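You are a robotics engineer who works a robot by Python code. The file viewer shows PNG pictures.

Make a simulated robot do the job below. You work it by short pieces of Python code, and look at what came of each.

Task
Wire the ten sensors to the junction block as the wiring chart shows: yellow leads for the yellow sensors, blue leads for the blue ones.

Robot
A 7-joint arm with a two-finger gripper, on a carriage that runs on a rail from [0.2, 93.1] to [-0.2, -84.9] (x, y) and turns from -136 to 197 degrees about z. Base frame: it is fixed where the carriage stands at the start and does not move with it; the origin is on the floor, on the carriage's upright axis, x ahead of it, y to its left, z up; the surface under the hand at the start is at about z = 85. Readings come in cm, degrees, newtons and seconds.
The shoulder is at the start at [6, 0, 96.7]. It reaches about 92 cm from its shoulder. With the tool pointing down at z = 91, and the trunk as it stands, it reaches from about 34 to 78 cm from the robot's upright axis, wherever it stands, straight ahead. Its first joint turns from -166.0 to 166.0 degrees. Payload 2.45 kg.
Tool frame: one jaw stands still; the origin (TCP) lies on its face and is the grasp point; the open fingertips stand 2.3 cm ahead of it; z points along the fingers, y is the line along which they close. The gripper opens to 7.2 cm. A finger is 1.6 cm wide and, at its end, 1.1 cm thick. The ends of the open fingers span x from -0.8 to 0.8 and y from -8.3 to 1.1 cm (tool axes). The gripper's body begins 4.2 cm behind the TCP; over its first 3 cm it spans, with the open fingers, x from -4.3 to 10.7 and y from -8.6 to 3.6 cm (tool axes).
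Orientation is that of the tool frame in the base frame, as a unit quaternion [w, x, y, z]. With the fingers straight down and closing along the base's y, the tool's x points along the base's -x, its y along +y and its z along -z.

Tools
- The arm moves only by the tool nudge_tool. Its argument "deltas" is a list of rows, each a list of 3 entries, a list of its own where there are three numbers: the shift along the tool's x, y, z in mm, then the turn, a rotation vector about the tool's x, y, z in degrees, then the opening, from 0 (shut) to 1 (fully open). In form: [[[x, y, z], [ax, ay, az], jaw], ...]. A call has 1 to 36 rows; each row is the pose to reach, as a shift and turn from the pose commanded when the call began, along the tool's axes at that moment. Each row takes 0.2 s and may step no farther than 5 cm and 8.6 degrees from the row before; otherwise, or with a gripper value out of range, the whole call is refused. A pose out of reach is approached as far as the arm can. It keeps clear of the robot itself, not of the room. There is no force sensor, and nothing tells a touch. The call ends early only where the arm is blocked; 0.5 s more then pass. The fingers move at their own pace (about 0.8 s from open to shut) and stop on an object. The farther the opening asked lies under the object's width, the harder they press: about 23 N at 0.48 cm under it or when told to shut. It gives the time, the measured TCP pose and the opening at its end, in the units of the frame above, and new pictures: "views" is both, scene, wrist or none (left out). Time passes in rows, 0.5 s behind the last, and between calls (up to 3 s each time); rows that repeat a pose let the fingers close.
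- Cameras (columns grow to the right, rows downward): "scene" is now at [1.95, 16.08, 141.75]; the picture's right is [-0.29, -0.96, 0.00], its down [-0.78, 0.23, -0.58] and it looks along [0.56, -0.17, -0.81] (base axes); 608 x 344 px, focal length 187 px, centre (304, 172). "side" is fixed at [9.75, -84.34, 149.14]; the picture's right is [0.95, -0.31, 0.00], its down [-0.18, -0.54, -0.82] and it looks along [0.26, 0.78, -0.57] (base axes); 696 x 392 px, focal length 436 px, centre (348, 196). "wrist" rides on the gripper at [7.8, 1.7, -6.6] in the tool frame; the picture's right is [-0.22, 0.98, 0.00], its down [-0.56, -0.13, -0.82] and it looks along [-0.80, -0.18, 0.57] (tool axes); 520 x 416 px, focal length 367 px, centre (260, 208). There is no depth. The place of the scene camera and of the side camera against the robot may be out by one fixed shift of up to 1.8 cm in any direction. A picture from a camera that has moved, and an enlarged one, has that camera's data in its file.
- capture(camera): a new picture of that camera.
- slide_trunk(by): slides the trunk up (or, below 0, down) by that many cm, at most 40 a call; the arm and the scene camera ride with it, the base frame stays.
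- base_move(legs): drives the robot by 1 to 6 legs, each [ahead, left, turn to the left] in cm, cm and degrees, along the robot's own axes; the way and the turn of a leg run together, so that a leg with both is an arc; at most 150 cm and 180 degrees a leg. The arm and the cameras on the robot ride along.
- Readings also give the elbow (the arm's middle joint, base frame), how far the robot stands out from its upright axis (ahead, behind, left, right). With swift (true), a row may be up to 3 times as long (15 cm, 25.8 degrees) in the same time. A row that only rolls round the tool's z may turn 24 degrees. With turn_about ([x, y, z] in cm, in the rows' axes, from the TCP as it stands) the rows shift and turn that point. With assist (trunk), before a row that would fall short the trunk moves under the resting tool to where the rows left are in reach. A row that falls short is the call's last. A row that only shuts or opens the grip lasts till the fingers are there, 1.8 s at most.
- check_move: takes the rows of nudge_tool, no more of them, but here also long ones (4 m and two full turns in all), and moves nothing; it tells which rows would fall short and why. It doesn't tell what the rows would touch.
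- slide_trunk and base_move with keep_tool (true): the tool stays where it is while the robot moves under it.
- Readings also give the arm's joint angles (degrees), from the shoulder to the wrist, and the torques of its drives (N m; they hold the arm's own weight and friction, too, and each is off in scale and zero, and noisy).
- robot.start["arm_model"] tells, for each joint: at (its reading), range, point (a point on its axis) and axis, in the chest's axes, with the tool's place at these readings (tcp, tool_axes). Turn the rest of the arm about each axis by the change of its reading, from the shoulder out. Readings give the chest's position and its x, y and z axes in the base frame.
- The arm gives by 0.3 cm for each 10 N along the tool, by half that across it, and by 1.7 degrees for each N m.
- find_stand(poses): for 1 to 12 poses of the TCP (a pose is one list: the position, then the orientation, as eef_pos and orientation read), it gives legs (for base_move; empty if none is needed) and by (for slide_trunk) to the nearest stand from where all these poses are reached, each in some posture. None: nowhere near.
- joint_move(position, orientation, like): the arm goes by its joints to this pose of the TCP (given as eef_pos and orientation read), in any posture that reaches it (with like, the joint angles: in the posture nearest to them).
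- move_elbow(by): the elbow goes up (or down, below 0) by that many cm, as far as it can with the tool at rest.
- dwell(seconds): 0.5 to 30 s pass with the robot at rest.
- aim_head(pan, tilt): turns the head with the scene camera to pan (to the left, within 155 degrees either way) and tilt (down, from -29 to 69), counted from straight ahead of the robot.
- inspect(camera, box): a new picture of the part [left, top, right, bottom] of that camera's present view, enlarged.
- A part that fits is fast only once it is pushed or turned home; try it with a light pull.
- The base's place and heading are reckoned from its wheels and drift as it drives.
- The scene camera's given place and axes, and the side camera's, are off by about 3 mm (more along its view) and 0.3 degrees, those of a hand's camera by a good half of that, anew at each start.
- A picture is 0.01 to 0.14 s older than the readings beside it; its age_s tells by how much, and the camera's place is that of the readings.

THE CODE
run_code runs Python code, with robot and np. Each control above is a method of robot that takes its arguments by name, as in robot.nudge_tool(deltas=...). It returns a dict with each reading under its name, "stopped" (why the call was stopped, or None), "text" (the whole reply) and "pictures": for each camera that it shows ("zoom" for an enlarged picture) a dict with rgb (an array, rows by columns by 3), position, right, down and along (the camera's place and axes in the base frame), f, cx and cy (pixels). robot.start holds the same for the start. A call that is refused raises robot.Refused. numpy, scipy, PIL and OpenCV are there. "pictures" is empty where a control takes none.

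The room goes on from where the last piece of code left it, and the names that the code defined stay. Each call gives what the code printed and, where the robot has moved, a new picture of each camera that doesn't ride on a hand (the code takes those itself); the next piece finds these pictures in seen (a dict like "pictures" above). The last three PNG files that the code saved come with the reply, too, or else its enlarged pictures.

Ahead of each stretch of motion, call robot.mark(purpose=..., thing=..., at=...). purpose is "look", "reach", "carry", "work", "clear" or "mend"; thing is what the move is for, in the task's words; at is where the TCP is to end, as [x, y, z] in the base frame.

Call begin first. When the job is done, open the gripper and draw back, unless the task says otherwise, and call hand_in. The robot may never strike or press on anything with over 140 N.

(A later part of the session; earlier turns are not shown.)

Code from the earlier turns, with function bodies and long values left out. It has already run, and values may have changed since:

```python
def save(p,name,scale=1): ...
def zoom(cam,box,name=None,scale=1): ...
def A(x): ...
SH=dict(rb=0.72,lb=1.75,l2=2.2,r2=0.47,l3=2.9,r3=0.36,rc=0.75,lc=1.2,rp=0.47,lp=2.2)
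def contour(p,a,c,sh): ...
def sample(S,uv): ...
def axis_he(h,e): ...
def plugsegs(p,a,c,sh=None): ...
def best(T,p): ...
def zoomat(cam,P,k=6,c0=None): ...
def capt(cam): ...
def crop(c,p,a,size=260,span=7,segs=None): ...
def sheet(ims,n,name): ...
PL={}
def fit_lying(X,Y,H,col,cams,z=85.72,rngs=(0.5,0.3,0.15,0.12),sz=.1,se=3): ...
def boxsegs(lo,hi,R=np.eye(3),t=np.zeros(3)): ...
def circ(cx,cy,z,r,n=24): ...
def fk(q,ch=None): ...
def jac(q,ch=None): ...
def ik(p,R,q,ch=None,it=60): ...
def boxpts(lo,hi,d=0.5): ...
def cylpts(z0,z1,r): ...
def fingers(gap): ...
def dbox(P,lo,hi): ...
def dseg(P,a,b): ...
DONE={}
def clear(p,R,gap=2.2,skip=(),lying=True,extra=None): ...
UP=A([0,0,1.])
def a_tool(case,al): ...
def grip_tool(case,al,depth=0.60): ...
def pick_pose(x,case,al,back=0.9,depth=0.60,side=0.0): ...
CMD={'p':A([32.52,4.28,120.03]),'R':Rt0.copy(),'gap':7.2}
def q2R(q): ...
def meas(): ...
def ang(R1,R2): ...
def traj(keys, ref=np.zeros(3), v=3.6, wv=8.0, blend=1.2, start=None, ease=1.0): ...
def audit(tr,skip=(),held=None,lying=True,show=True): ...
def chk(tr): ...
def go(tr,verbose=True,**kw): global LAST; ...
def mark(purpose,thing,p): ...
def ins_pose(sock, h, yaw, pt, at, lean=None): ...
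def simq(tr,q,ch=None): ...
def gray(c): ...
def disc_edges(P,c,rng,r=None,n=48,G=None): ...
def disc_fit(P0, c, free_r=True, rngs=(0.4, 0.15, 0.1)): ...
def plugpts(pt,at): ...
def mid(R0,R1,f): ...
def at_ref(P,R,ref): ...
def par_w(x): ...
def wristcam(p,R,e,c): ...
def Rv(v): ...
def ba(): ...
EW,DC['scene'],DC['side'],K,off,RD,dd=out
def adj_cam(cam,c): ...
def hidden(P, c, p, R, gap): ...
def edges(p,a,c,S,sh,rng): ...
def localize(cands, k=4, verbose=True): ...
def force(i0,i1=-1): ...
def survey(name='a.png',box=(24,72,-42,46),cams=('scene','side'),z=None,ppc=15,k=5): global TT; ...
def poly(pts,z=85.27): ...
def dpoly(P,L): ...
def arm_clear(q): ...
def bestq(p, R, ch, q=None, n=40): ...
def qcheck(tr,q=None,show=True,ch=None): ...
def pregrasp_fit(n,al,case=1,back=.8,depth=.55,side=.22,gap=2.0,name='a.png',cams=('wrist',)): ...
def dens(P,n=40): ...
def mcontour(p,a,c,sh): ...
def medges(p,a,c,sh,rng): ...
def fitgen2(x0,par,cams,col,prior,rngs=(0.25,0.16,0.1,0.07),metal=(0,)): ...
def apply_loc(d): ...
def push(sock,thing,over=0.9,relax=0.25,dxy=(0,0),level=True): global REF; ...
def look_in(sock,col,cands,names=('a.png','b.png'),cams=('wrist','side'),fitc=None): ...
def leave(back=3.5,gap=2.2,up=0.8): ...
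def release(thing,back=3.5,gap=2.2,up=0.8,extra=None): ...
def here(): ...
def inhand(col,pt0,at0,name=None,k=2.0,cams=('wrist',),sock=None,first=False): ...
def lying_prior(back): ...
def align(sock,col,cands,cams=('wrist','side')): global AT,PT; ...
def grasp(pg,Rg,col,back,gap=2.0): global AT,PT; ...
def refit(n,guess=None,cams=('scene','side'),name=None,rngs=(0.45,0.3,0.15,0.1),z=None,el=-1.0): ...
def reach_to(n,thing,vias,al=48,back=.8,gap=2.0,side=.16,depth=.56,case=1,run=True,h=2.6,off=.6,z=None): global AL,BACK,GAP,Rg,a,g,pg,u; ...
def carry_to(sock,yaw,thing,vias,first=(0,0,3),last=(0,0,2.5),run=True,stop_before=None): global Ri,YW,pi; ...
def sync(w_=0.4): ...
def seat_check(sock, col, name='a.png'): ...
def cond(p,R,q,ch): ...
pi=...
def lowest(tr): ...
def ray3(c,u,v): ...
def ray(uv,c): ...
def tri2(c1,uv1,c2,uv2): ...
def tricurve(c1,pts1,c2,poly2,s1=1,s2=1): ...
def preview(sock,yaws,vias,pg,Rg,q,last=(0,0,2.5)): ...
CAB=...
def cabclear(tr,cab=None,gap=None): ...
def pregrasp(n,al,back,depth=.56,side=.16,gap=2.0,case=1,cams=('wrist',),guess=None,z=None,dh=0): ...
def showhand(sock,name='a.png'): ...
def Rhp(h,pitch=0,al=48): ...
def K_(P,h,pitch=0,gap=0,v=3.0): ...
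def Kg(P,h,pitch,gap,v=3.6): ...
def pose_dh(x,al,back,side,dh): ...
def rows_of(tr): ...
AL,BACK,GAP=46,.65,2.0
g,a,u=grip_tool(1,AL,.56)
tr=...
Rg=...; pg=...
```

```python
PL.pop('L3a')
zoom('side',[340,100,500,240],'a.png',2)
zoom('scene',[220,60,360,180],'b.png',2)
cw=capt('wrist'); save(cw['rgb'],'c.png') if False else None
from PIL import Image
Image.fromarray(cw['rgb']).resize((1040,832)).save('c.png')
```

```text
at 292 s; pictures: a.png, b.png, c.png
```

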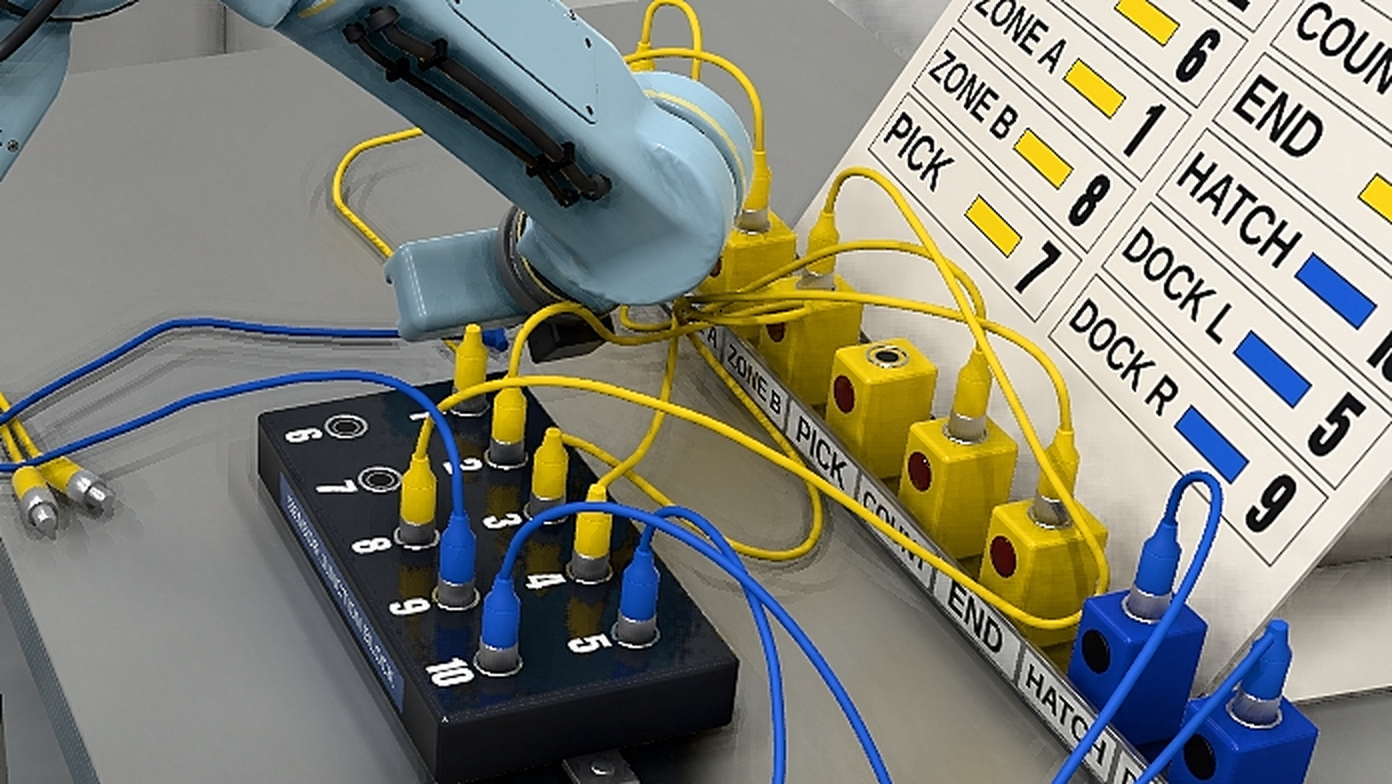

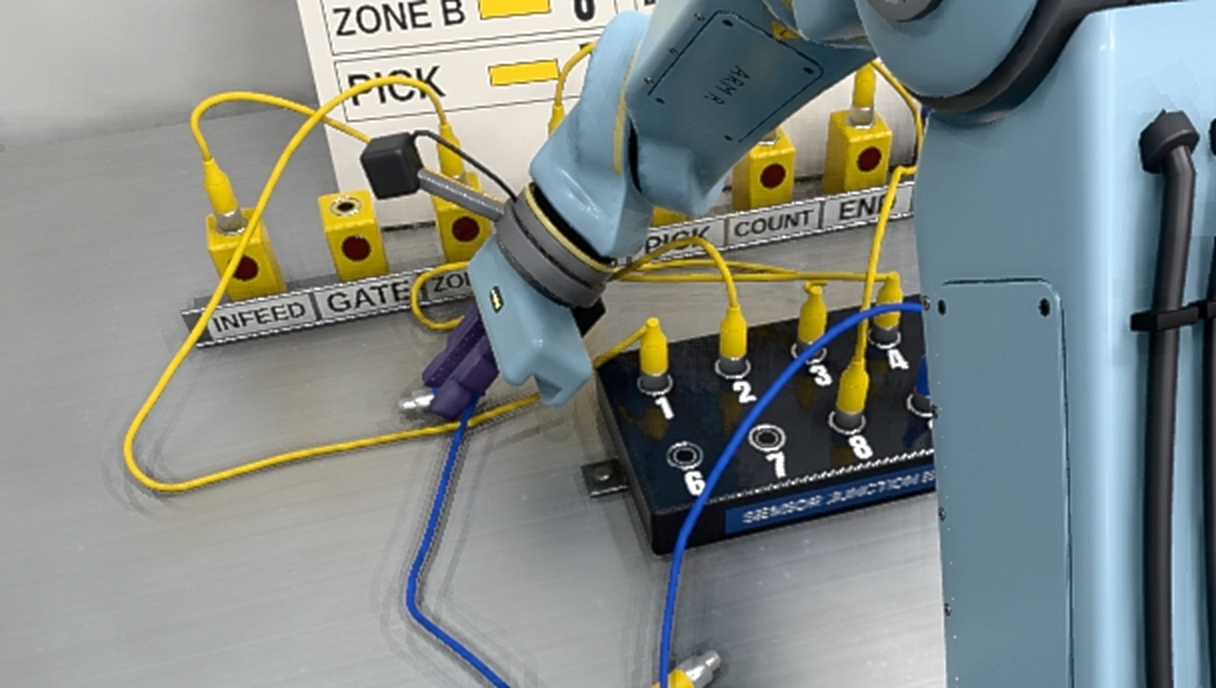

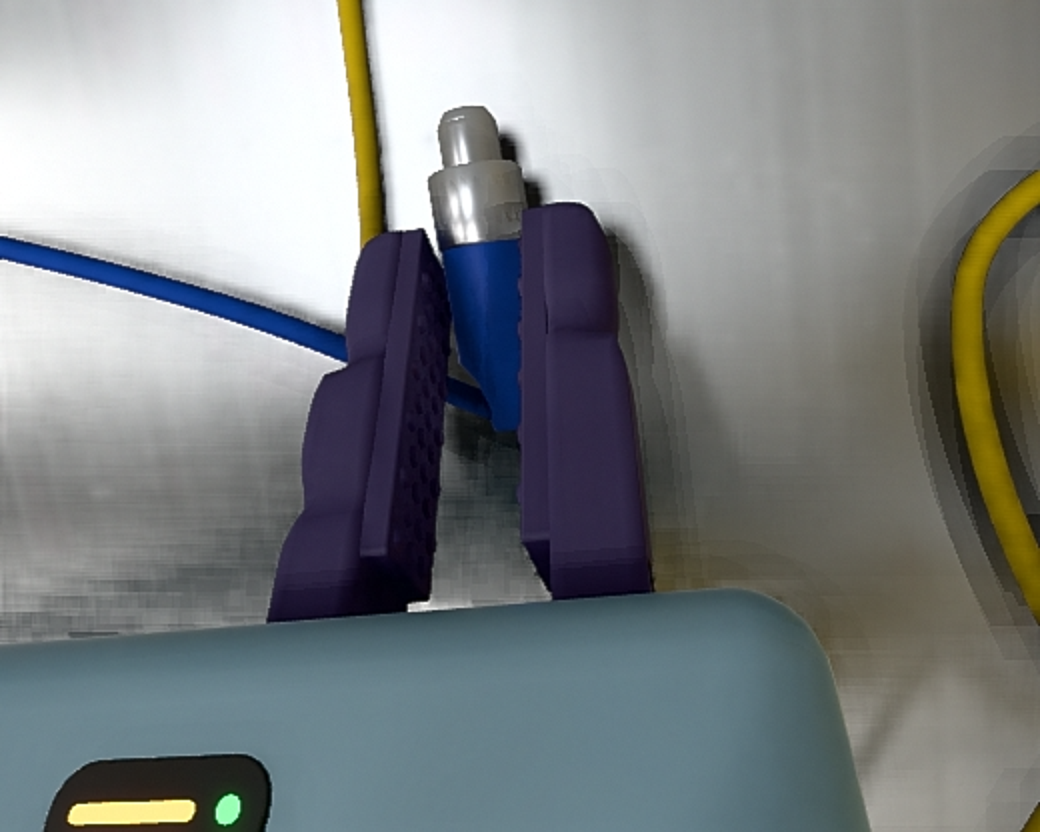

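```python
sock=K['S'][9]
vias=[([51.5,20,97],.12),([45,9,106],.28),([42,-8,109],.48),([47,-27,110],.75),([58,-39,109],.95),([64.5,-36.5,101.5],1.0)]
for yw in (-25,-15):
    tr,Q=carry_to(sock,yw,'x',vias,first=(-.3,2.6,3.4),run=False)
    print(len(tr))
for i,(p_,R_,g_) in enumerate(tr): 
    if i%2==0: print(i,(p_+R_@g).round(1), R_[:,2].round(2), Q[i].round(0))
```

```text
seated {'body': (3.2, 'DOCK L'), 'cam': (6.84, 'S8'), 'wrist': (6.43, 'DOCK L'), 'fing': (0.68, 'S9')}
31 rows, max step [3.5 5.3] {'body': (2.52, 'block', 0), 'cam': (7.54, 'S8', 30), 'wrist': (3.61, '1', 0), 'fing': (2.53, 'S9', 30), 'plug': (0.79, 'S9', 30)}
end q [ 26.  30.  -8.  82.  11.  30. -27.] margin [133.  82. 134.  42. 131.  64. 118.] dq [2. 4. 2. 4. 7. 7. 6.] ikerr 0.0 min|q6| 30.0 arm clear 8.2 elbow [ 27. -11. 118.]
every row is in reach
32
seated {'body': (4.04, 'DOCK L'), 'cam': (6.94, 'table'), 'wrist': (7.26, 'DOCK L'), 'fing': (0.68, 'S9')}
31 rows, max step [3.5 5.6] {'body': (2.52, 'block', 0), 'cam': (8.74, 'S8', 30), 'wrist': (3.61, '1', 0), 'fing': (2.53, 'S9', 30), 'plug': (0.79, 'S9', 30)}
end q [ 30.  30.  -5.  81.  22.  35. -49.] margin [130.  82. 133.  42. 131.  64. 119.] dq [2. 4. 2. 4. 7. 7. 7.] ikerr 0.0 min|q6| 35.0 arm clear 8.2 elbow [ 26. -12. 118.]
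every row is in reach
32
0 [53.3 16.7 86. ] [-0.01  0.72 -0.69] [  4.  27.  10. 105.  33.  68.  42.   0.]
2 [53.  18.8 89.1] [-0.01  0.71 -0.7 ] [  1.  24.  10. 103.  31.  69.  47.   0.]
4 [51.8 19.7 95.2] [-0.01  0.63 -0.78] [-2. 18.  9. 98. 20. 74. 53.  0.]
6 [ 49.3  16.3 100.1] [ 0.01  0.54 -0.84] [-1. 12.  8. 96. 10. 82. 49.  0.]
8 [ 46.3  11.3 104.1] [ 0.04  0.46 -0.88] [ 3.  5.  7. 96.  1. 90. 41.  0.]
10 [ 44.3   5.2 106.7] [ 0.08  0.38 -0.92] [ 7.  1.  4. 95. -7. 97. 29.  0.]
12 [ 43.1  -1.7 107.9] [ 0.13  0.29 -0.95] [ 11.  -1.   0.  95. -12.  99.  15.   0.]
14 [ 42.4  -8.6 109. ] [ 0.19  0.2  -0.96] [ 15.  -2.  -4.  93. -16.  99.   2.   0.]
16 [ 44.  -15.4 109.4] [ 0.27  0.1  -0.96] [ 19.   1.  -8.  90. -16.  94. -11.   0.]
18 [ 45.8 -22.3 109.8] [ 0.36  0.01 -0.93] [ 23.   4. -12.  86. -12.  87. -23.   0.]
20 [ 48.5 -28.6 109.9] [ 0.45 -0.06 -0.89] [ 27.   9. -14.  81.  -5.  80. -34.   0.]
22 [ 53.3 -33.8 109.4] [ 0.53 -0.12 -0.84] [ 31.  17. -13.  74.   2.  73. -43.   0.]
24 [ 58.  -38.3 108.4] [ 0.61 -0.16 -0.78] [ 34.  24. -11.  66.   8.  66. -50.   0.]
26 [ 62.5 -37.2 103.7] [ 0.65 -0.17 -0.74] [ 32.  27.  -9.  71.  14.  53. -49.   0.]
28 [ 65.2 -35.3  98.6] [ 0.66 -0.18 -0.73] [ 30.  29.  -7.  77.  18.  42. -48.   0.]
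30 [ 65.6 -34.7  95.2] [ 0.66 -0.18 -0.73] [ 30.  30.  -5.  81.  22.  35. -49.   0.]
at 292 s; pictures: scene, side
```

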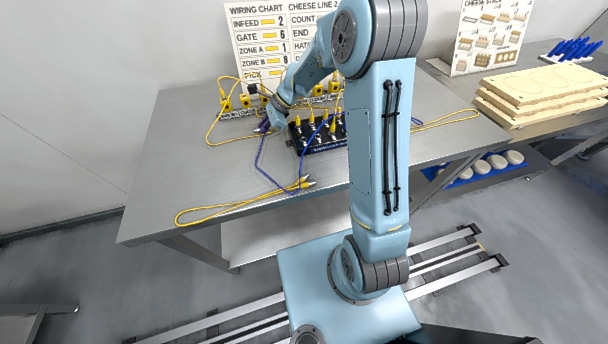

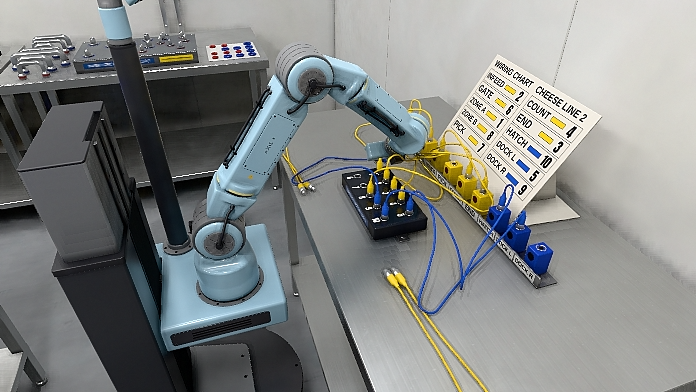

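```python
mark('carry','blue lead for DOCK R, second plug',pi)
TR2=tr
go(TR2[:20])
zoom('side',[260,100,580,340],'a.png',2)
zoom('scene',[220,60,460,220],'b.png',2)
```

```text
t 296.7 err [ 0.14 -0.09  0.33] [ 0.06 -0.1  -0.14] gap 1.36 q [24.4, 6.9, -14.1, 83.1, -8.6, 83.8, -29.5] tau [-0.67, -13.28, -0.99, -8.65, 0.06, -0.51, -0.03]
at 297 s; pictures: scene, side, a.png, b.png
```

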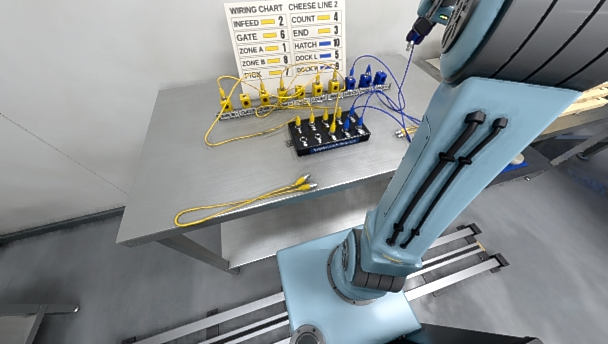

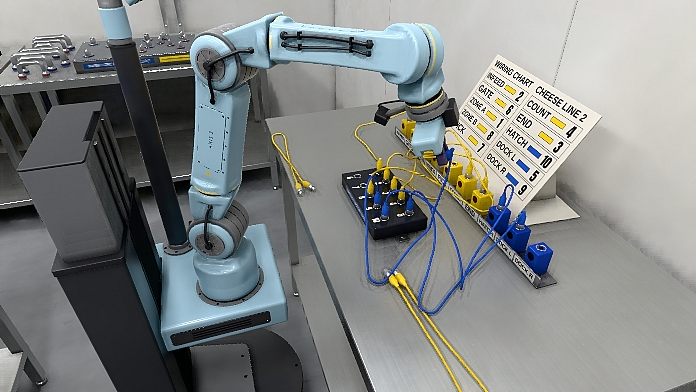

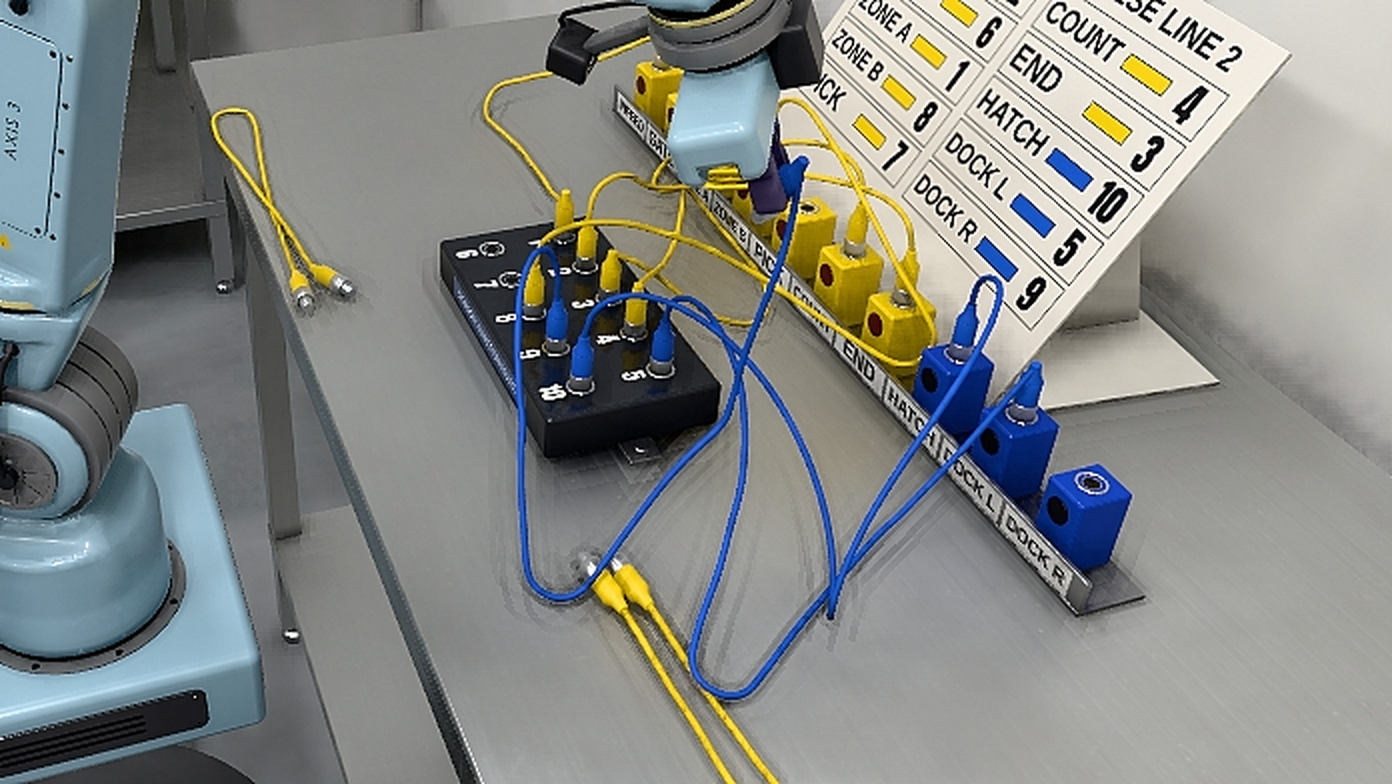

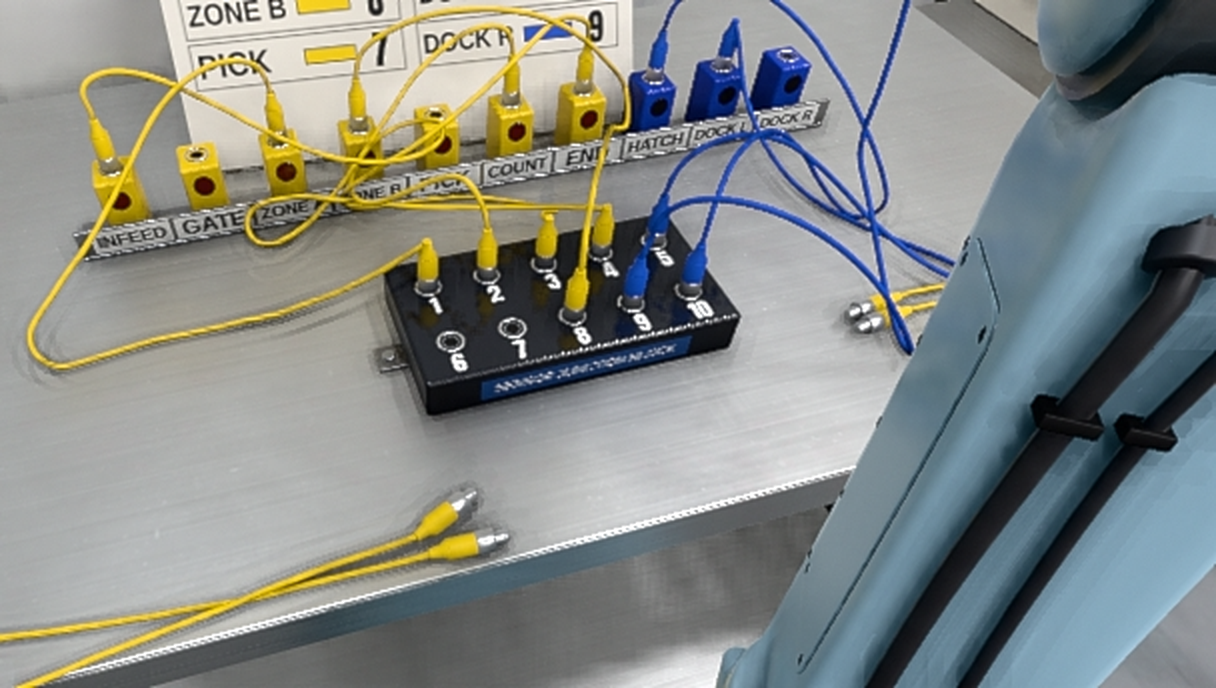

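```python
vias=[([50.5,-29.5,117.5],.15),([58.5,-36.5,118.5],.55),([64.5,-37.5,109],.95)]
tr,Q=carry_to(sock,-18,'blue lead for DOCK R, second plug',vias,first=None,last=(0,-.3,3.5),run=False)
for i,(p_,R_,g_) in enumerate(tr): 
    if i%2==0: print(i,(p_+R_@g).round(1), R_[:,2].round(2), Q[i].round(0))
```

```text
seated {'body': (3.8, 'DOCK L'), 'cam': (6.94, 'table'), 'wrist': (7.01, 'DOCK L'), 'fing': (0.68, 'S9')}
16 rows, max step [3.5 3.7] {'body': (5.07, 'DOCK L', 15), 'cam': (8.41, 'S8', 15), 'wrist': (8.42, 'DOCK L', 15), 'fing': (2.53, 'S9', 15), 'plug': (0.79, 'S9', 15)}
end q [ 30.  30.  -4.  82.  17.  33. -41.] margin [131.  85. 132.  31. 147.  61. 128.] dq [ 2.  6.  1. 10.  4. 12.  3.] ikerr 0.01 min|q6| 33.0 arm clear 9.8 elbow [ 26. -12. 118.]
every row is in reach
0 [ 47.  -25.8 110.3] [ 0.4  -0.03 -0.91] [ 24.   7. -14.  83.  -9.  84. -30.   0.]
2 [ 49.3 -28.3 115.1] [ 0.43 -0.05 -0.9 ] [ 26.  13. -15.  67. -11.  95. -35.   0.]
4 [ 53.6 -32.2 117.9] [ 0.48 -0.1  -0.87] [ 30.  22. -14.  49. -11. 101. -41.   0.]
6 [ 58.6 -36.2 117.6] [ 0.54 -0.15 -0.83] [ 33.  33. -13.  33.  -9. 101. -44.   0.]
8 [ 62.5 -37.2 112.2] [ 0.6  -0.19 -0.77] [ 31.  31. -11.  49.  -0.  76. -42.   0.]
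10 [ 64.8 -36.9 106.4] [ 0.64 -0.21 -0.74] [ 30.  30.  -8.  62.   6.  58. -41.   0.]
12 [ 65.3 -35.6 100.8] [ 0.65 -0.21 -0.73] [ 30.  29.  -6.  73.  12.  44. -40.   0.]
14 [ 65.6 -34.9  96.4] [ 0.65 -0.21 -0.73] [ 30.  30.  -4.  80.  16.  35. -41.   0.]
16 [ 65.6 -34.7  95. ] [ 0.65 -0.21 -0.73] [ 30.  30.  -4.  82.  17.  33. -41.   0.]
at 297 s; pictures: scene, side
```

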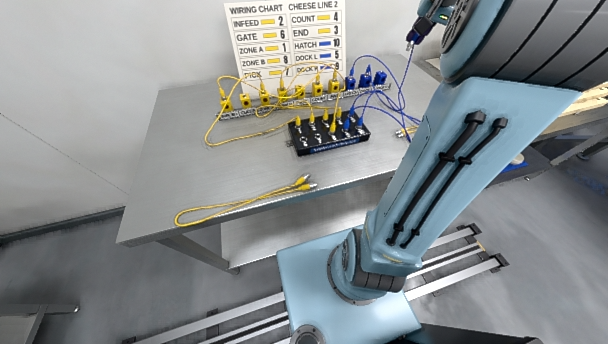

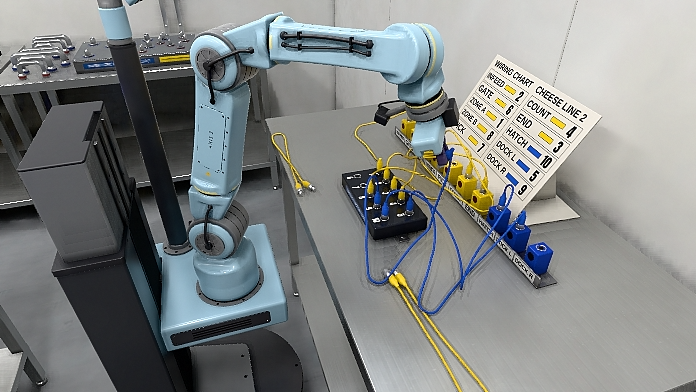

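```python
vias=[([50.5,-29.5,117],.5),([57.5,-35.5,117],.9),([64.3,-37.2,108],1.0)]
tr,Q=carry_to(sock,-18,'blue lead for DOCK R, second plug',vias,first=None,last=(0,-.3,3.5),run=True)
O=align(sock,'b',[('S',9)])
zoom('side',[260,100,600,340],'b.png',2)
```

```text
seated {'body': (3.8, 'DOCK L'), 'cam': (6.94, 'table'), 'wrist': (7.01, 'DOCK L'), 'fing': (0.68, 'S9')}
15 rows, max step [3.5 5.6] {'body': (5.07, 'DOCK L', 14), 'cam': (8.41, 'S8', 14), 'wrist': (8.42, 'DOCK L', 14), 'fing': (2.53, 'S9', 14), 'plug': (0.79, 'S9', 14)}
end q [ 29.  30.  -6.  82.  19.  33. -43.] margin [133.  88. 133.  55. 145.  80. 127.] dq [2. 4. 1. 6. 3. 6. 4.] ikerr 0.0 min|q6| 33.0 arm clear 10.0 elbow [ 27. -12. 118.]
every row is in reach
t 300.4 err [ 0.02 -0.06 -0.07] [-0.09 -0.06 -0.2 ] gap 1.36 q [29.6, 30.3, -4.8, 81.8, 18.7, 32.8, -42.6] tau [0.06, -22.33, -0.73, -9.03, 0.15, -0.85, -0.16]
   S 9 [ 0.19  -0.004] 0.546 48
  shift [ 0.022 -0.109 -0.08   0.     0.007 -0.009] n 1 chi2 1.7
reading-cmd [ 0.025 -0.061 -0.091] true-cmd [ 0.047 -0.172 -0.173]
in hand [-0.031 -0.652  2.442] axial,depth,lat [-0.004 -0.001 -0.037] tilt [-0.887 -0.016] [23, 11, 36] 0.38 ('tip-socket', array([ 0.015, -0.157,  0.762]), 'lean', array([-0.877,  0.181]))
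at 300 s; pictures: scene, side, a.png, b.png
```

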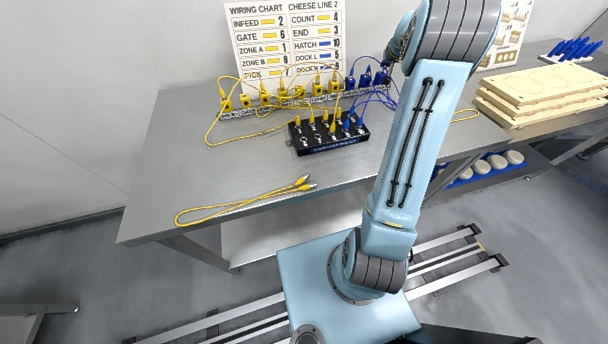

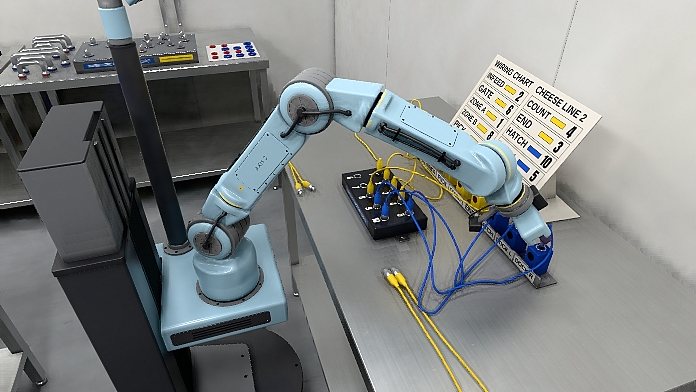

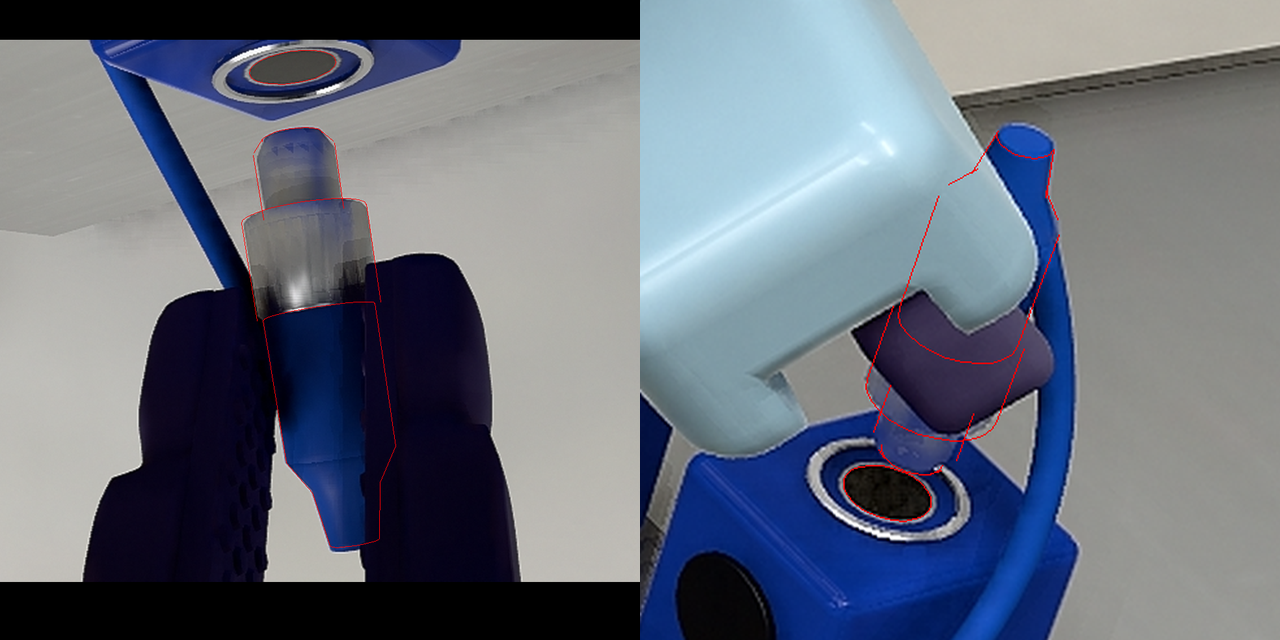

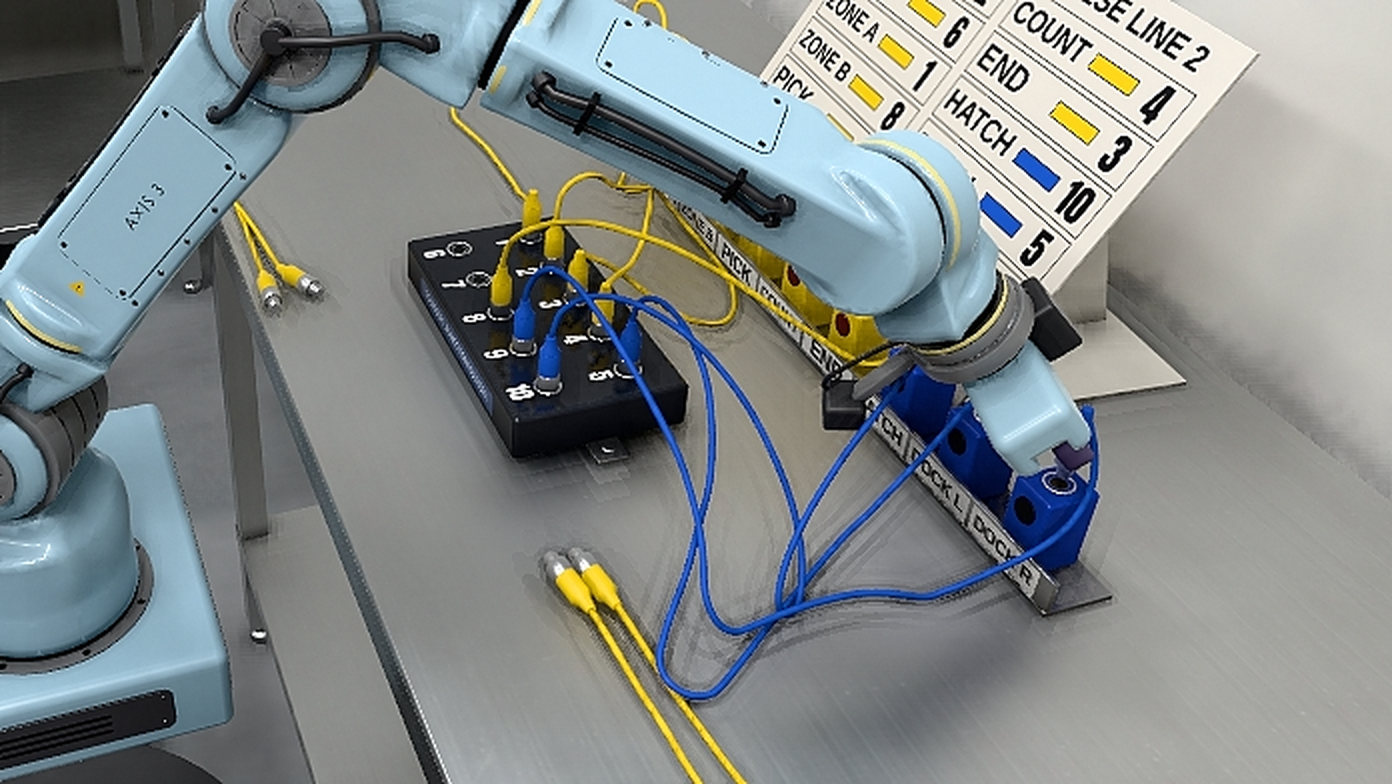

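```python
push(sock,'blue lead into DOCK R',level=False,dxy=(.03,-.01))
seat_check(sock,'b')
```

```text
seated clearance {'body': (4.02, 'DOCK L'), 'cam': (7.11, 'table'), 'wrist': (7.19, 'DOCK L'), 'fing': (0.85, 'S9')}
t 302.5 err [-0.01 -0.07  0.04] [-0.25 -0.51  0.02] gap 1.36 q [30.6, 30.8, -3.0, 84.3, 20.9, 28.6, -43.4] tau [-0.92, -20.81, -0.65, -7.09, -0.05, 0.02, -0.04]
force [ 3.255 -2.613  2.318]
collar above socket (side) 0.023 [12] 0.47 | hand: -0.02
at 303 s; pictures: scene, side, a.png
```

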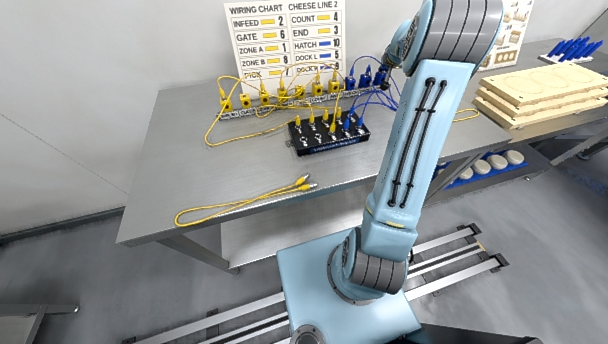

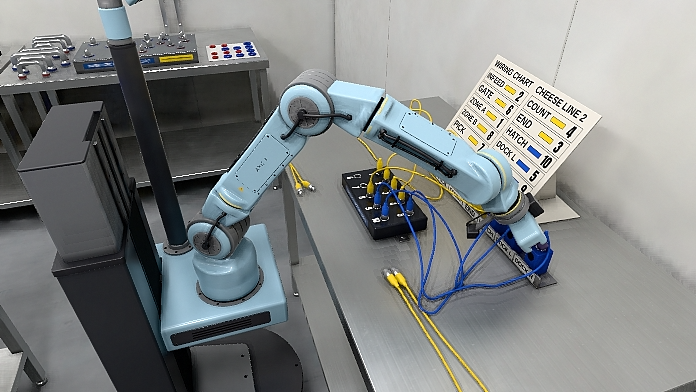

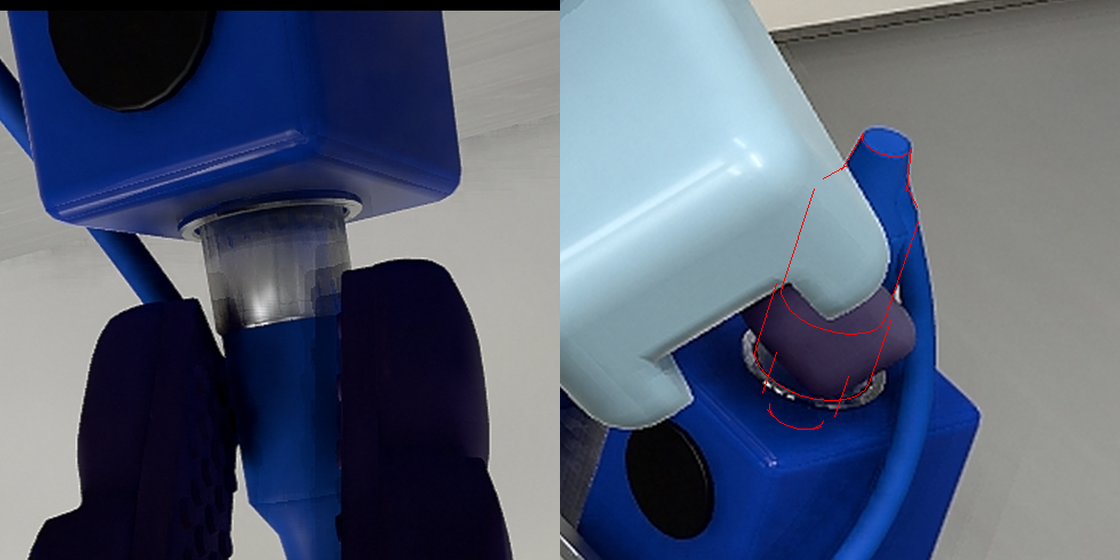

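```python
DONE['DOCK R']=sock; print(DONE.keys())
i1=refit('R4a',guess=(38.7,-27.9,98),cams=('side',)); i2=refit('R4b',guess=(36.95,-27.85,97.5),cams=('side',))
i3=refit('L5a',cams=('scene','side')); i4=refit('L5b',cams=('scene','side'))
sheet(i1+i2+i3+i4,3,'a.png')
survey('b.png',box=(24,60,-72,-10),cams=('side',),ppc=20)
```

```text
dict_keys(['END', '3', 'COUNT', '4', '2', 'INFEED', '8', 'ZONE B', 'DOCK L', '5', 'HATCH', '10', '9', 'ZONE A', '1', 'DOCK R'])
R4a [ 38.585 -27.958  85.77   96.822  -1.   ] [38] 0.34 moved [-0.635 -0.049 -3.988]
R4b [ 36.959 -27.815  85.77   97.827  -1.   ] [45] 0.46 moved [0.008 0.031 0.372]
L5a [ 29.78    8.699  85.77  -62.571  -1.   ] [52, 42] 0.33 moved [-0.026 -0.013 -0.384]
L5b [ 26.949   7.915  85.77  -90.945  -1.   ] [52, 40] 0.37 moved [-0.654 -0.055 -3.097]
at 303 s; pictures: a.png, b.png
```

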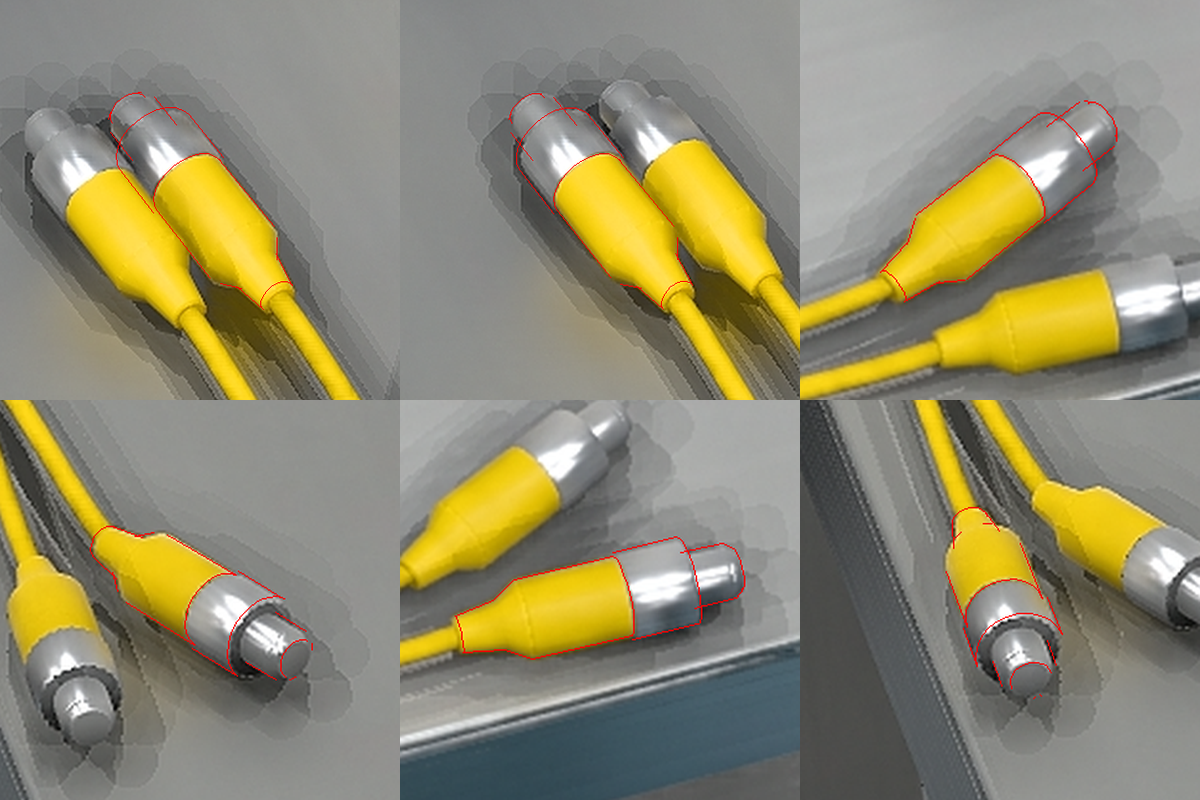

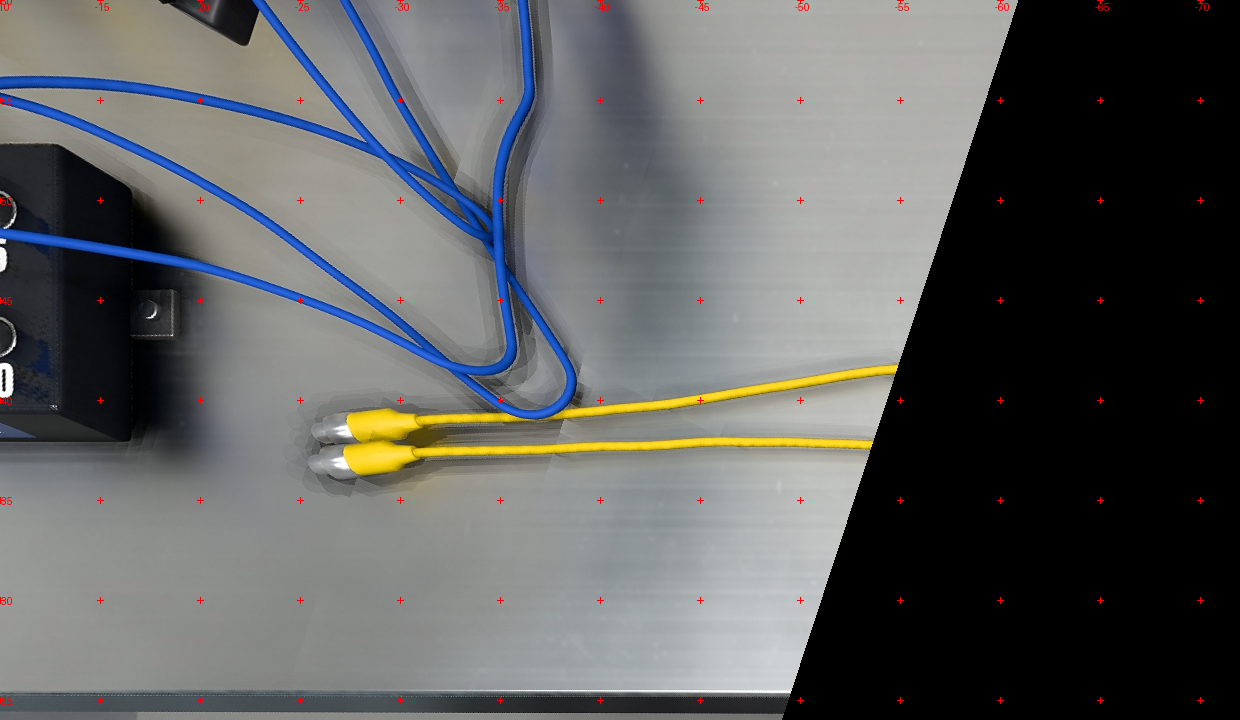

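```python
print(SH)
xa=PL['R4a'][0]; xb=PL['R4b'][0]
ea=axis_he(xa[3],0); la=np.cross(UP,ea)
print('b in a frame',(xb[:3]-xa[:3])@ea,(xb[:3]-xa[:3])@la)
for bk in (.8,3.0):
    p_,R_=pick_pose(xa,1,48,back=bk,depth=.56,side=.25)
    for y_ in (0,-1.2):
        for x_ in (-.8,.8):
            P_=p_+R_@A([x_,y_,2.3])-xa[:3]; print(bk,y_,x_,round(P_@ea,2),round(P_@la,2),round(P_[2]+xa[2],2))
```

```text
{'rb': 0.705, 'lb': 1.8, 'l2': 2.23, 'r2': 0.44, 'l3': 2.95, 'r3': 0.325, 'rc': 0.78, 'lc': 1.19, 'rp': 0.5, 'lp': 2.11, 'ch': 0.13, 'rt': 0.36}
b in a frame 0.33531929853400316 1.5973264770295252
0.8 0 -0.8 -0.75 -0.95 85.2
0.8 0 0.8 0.32 -0.95 86.38
0.8 -1.2 -0.8 -0.75 0.25 85.2
0.8 -1.2 0.8 0.32 0.25 86.38
3.0 0 -0.8 -2.95 -0.95 85.2
3.0 0 0.8 -1.88 -0.95 86.38
3.0 -1.2 -0.8 -2.95 0.25 85.2
3.0 -1.2 0.8 -1.88 0.25 86.38
at 303 s; pictures: none, as the robot has not moved
```

```python
release('blue lead in DOCK R',back=3.5,gap=2.1,up=2.5); here(); sync()
print(CMD['p']+CMD['R']@g)
tr,Q=reach_to('R4a','yellow lead for PICK, first plug',[([56,-36.5,103],.25),([45,-36,99],.72)],al=48,back=3.4,gap=1.35,side=.27,off=0,run=False)
lowest(tr)
zoom('side',[360,170,600,340],'a.png',2)
```

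```text
t 304.4 err [ 0.04 -0.04 -0.02] [-0.21  0.11 -0.12] gap 2.18 q [28.6, 25.6, -6.1, 83.9, 16.2, 35.7, -41.6] tau [0.03, -20.41, -0.71, -9.26, 0.15, -0.69, -0.16]
[ 63.444 -33.553  98.266]
at grasp {'body': (2.21, 'table'), 'cam': (10.88, 'table'), 'wrist': (5.22, 'table'), 'fing': (0.31, 'R4b')}
18 rows, max step [2.7 7.5] {'body': (4.81, 'table', 17), 'cam': (11.94, 'DOCK L', 0), 'wrist': (7.82, 'table', 17), 'fing': (1.87, 'R4a', 17)}
end q [ 39.  39. -21.  82. -22. 138. -34.] margin [123.  79. 126.  57. 137.  22. 131.] dq [ 2.  1.  3.  5.  5. 13.  2.] ikerr 0.01 min|q6| 38.0 arm clear 9.3 elbow [ 27. -19. 114.]
every row is in reach
0  body[ 55. -39. 101.] cam[ 50. -28.  97.] wrist[ 54. -30. 103.] fing[ 62. -36.  97.]
1  body[ 54. -39. 102.] cam[ 49. -28.  99.] wrist[ 53. -30. 105.] fing[ 60. -36.  98.]
2  body[ 52. -40. 104.] cam[ 50. -29. 102.] wrist[ 52. -32. 107.] fing[ 58. -37.  99.]
3  body[ 50. -40. 105.] cam[ 48. -29. 105.] wrist[ 50. -33. 109.] fing[ 56. -37. 101.]
4  body[ 48. -41. 106.] cam[ 47. -30. 107.] wrist[ 49. -35. 111.] fing[ 54. -37. 102.]
5  body[ 46. -41. 106.] cam[ 46. -30. 107.] wrist[ 48. -36. 111.] fing[ 52. -37. 101.]
6  body[ 44. -40. 106.] cam[ 45. -30. 108.] wrist[ 47. -37. 111.] fing[ 50. -37. 101.]
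7  body[ 43. -40. 105.] cam[ 44. -30. 109.] wrist[ 47. -39. 110.] fing[ 49. -36. 100.]
8  body[ 44. -43. 104.] cam[ 44. -30. 109.] wrist[ 47. -41. 110.] fing[ 48. -37. 100.]
9  body[ 42. -43. 104.] cam[ 43. -30. 109.] wrist[ 46. -42. 109.] fing[ 46. -37.  99.]
10  body[ 40. -43. 103.] cam[ 42. -31. 109.] wrist[ 46. -43. 107.] fing[ 45. -37.  98.]
11  body[ 39. -42. 101.] cam[ 42. -31. 109.] wrist[ 45. -43. 106.] fing[ 43. -36.  97.]
12  body[ 44. -41.  99.] cam[ 44. -37. 107.] wrist[ 44. -42. 103.] fing[ 41. -35.  95.]
13  body[ 42. -40.  97.] cam[ 43. -37. 105.] wrist[ 43. -42. 100.] fing[ 40. -34.  93.]
14  body[ 40. -39.  94.] cam[ 42. -37. 103.] wrist[ 42. -41.  97.] fing[ 38. -32.  91.]
15  body[ 39. -39.  92.] cam[ 41. -37. 100.] wrist[ 41. -41.  95.] fing[ 38. -32.  89.]
16  body[ 39. -39.  90.] cam[ 41. -37.  99.] wrist[ 41. -41.  93.] fing[ 40. -31.  88.]
17  body[ 39. -39.  90.] cam[ 41. -37.  98.] wrist[ 41. -41.  93.] fing[ 40. -31.  88.]
at 305 s; pictures: scene, side, a.png
```

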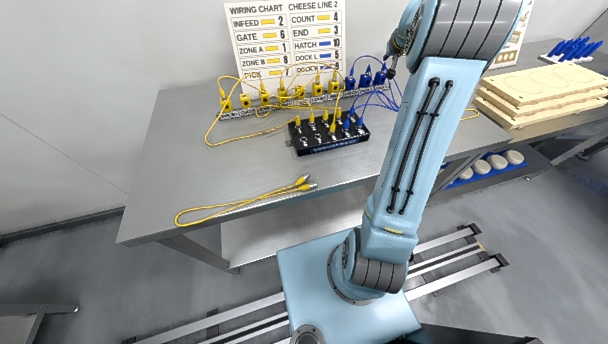

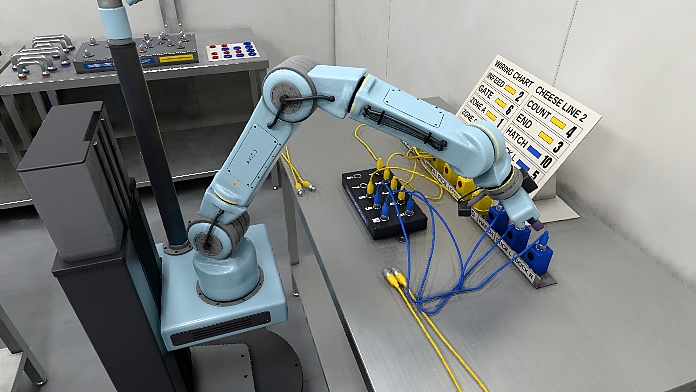

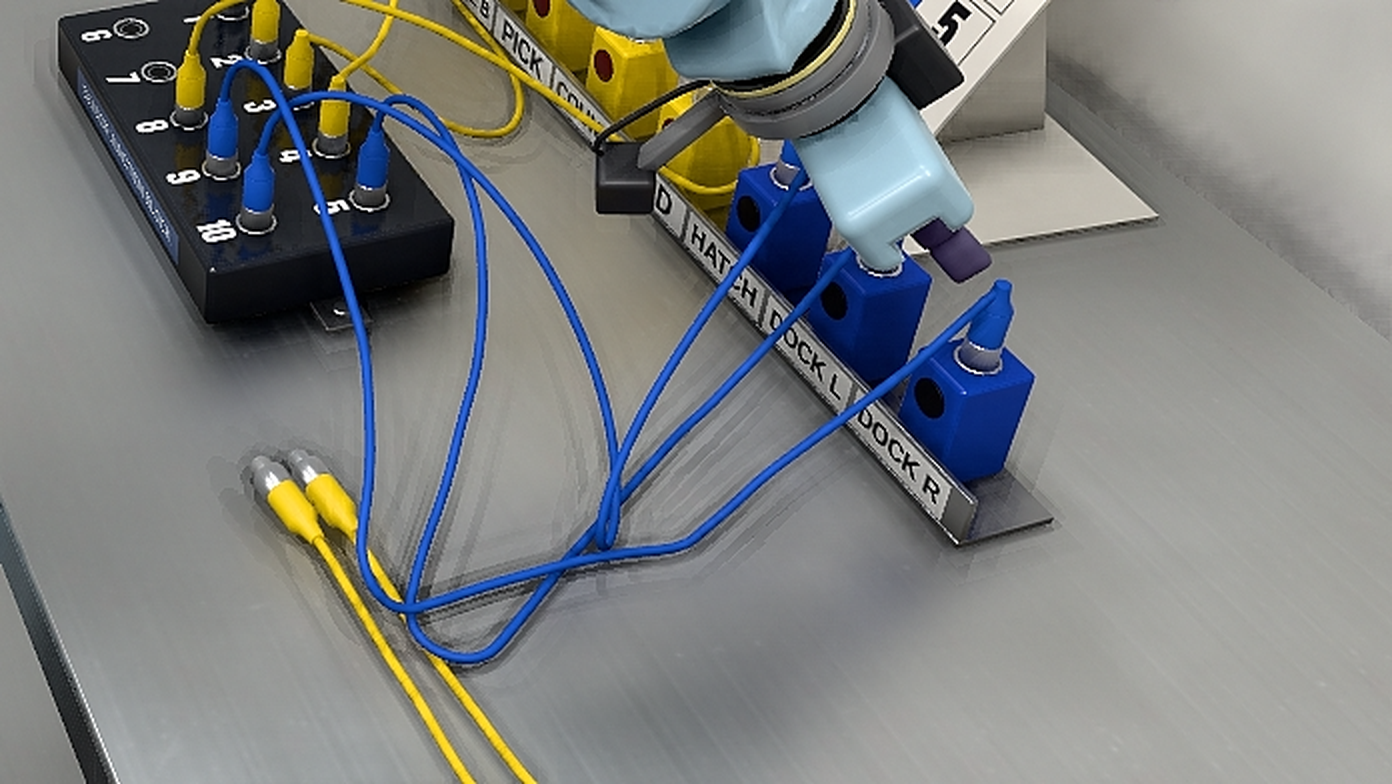

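```python
R0=CMD['R']
ks=[(at_ref(P,mid(R0,Rg,f),g),mid(R0,Rg,f),gp) for P,f,gp in [([56,-36.5,103],.25,2.1),([45,-36.5,100],.72,1.6)]]+[(pg+A([-1.2,-.8,8.]),Rg,1.35,2.8)]
tr=traj(ks,ref=g); audit(tr); qcheck(tr); r=chk(tr)
assert 'every row' in r['text']
mark('reach','yellow lead for PICK, first plug',pg); go(tr); here(); sync()
cw=capt('wrist'); Image.fromarray(cw['rgb']).resize((1040,832),Image.LANCZOS).save('a.png')
cs=zoom('side',[350,220,490,340],'b.png',2)
```

```text
16 rows, max step [2.7 7.9] {'body': (8.92, 'DOCK L', 0), 'cam': (11.96, 'DOCK L', 0), 'wrist': (12.66, 'DOCK L', 0), 'fing': (3.47, 'DOCK R', 0)}
end q [ 43.  36. -17.  77. -34. 151. -40.] margin [121.  82. 129.  54. 130.  13. 130.] dq [ 2.  2.  3.  6.  5. 13.  2.] ikerr 0.01 min|q6| 38.0 arm clear 9.7 elbow [ 25. -19. 116.]
every row is in reach
t 308.1 err [-0.2   0.03  0.03] [ 0.14 -0.21 -0.36] gap 1.4 q [44.4, 35.4, -15.6, 77.1, -33.6, 149.8, -38.6] tau [-0.1, -21.61, -1.54, -7.71, 0.14, 0.57, 0.05]
at 308 s; pictures: scene, side, a.png, b.png
```

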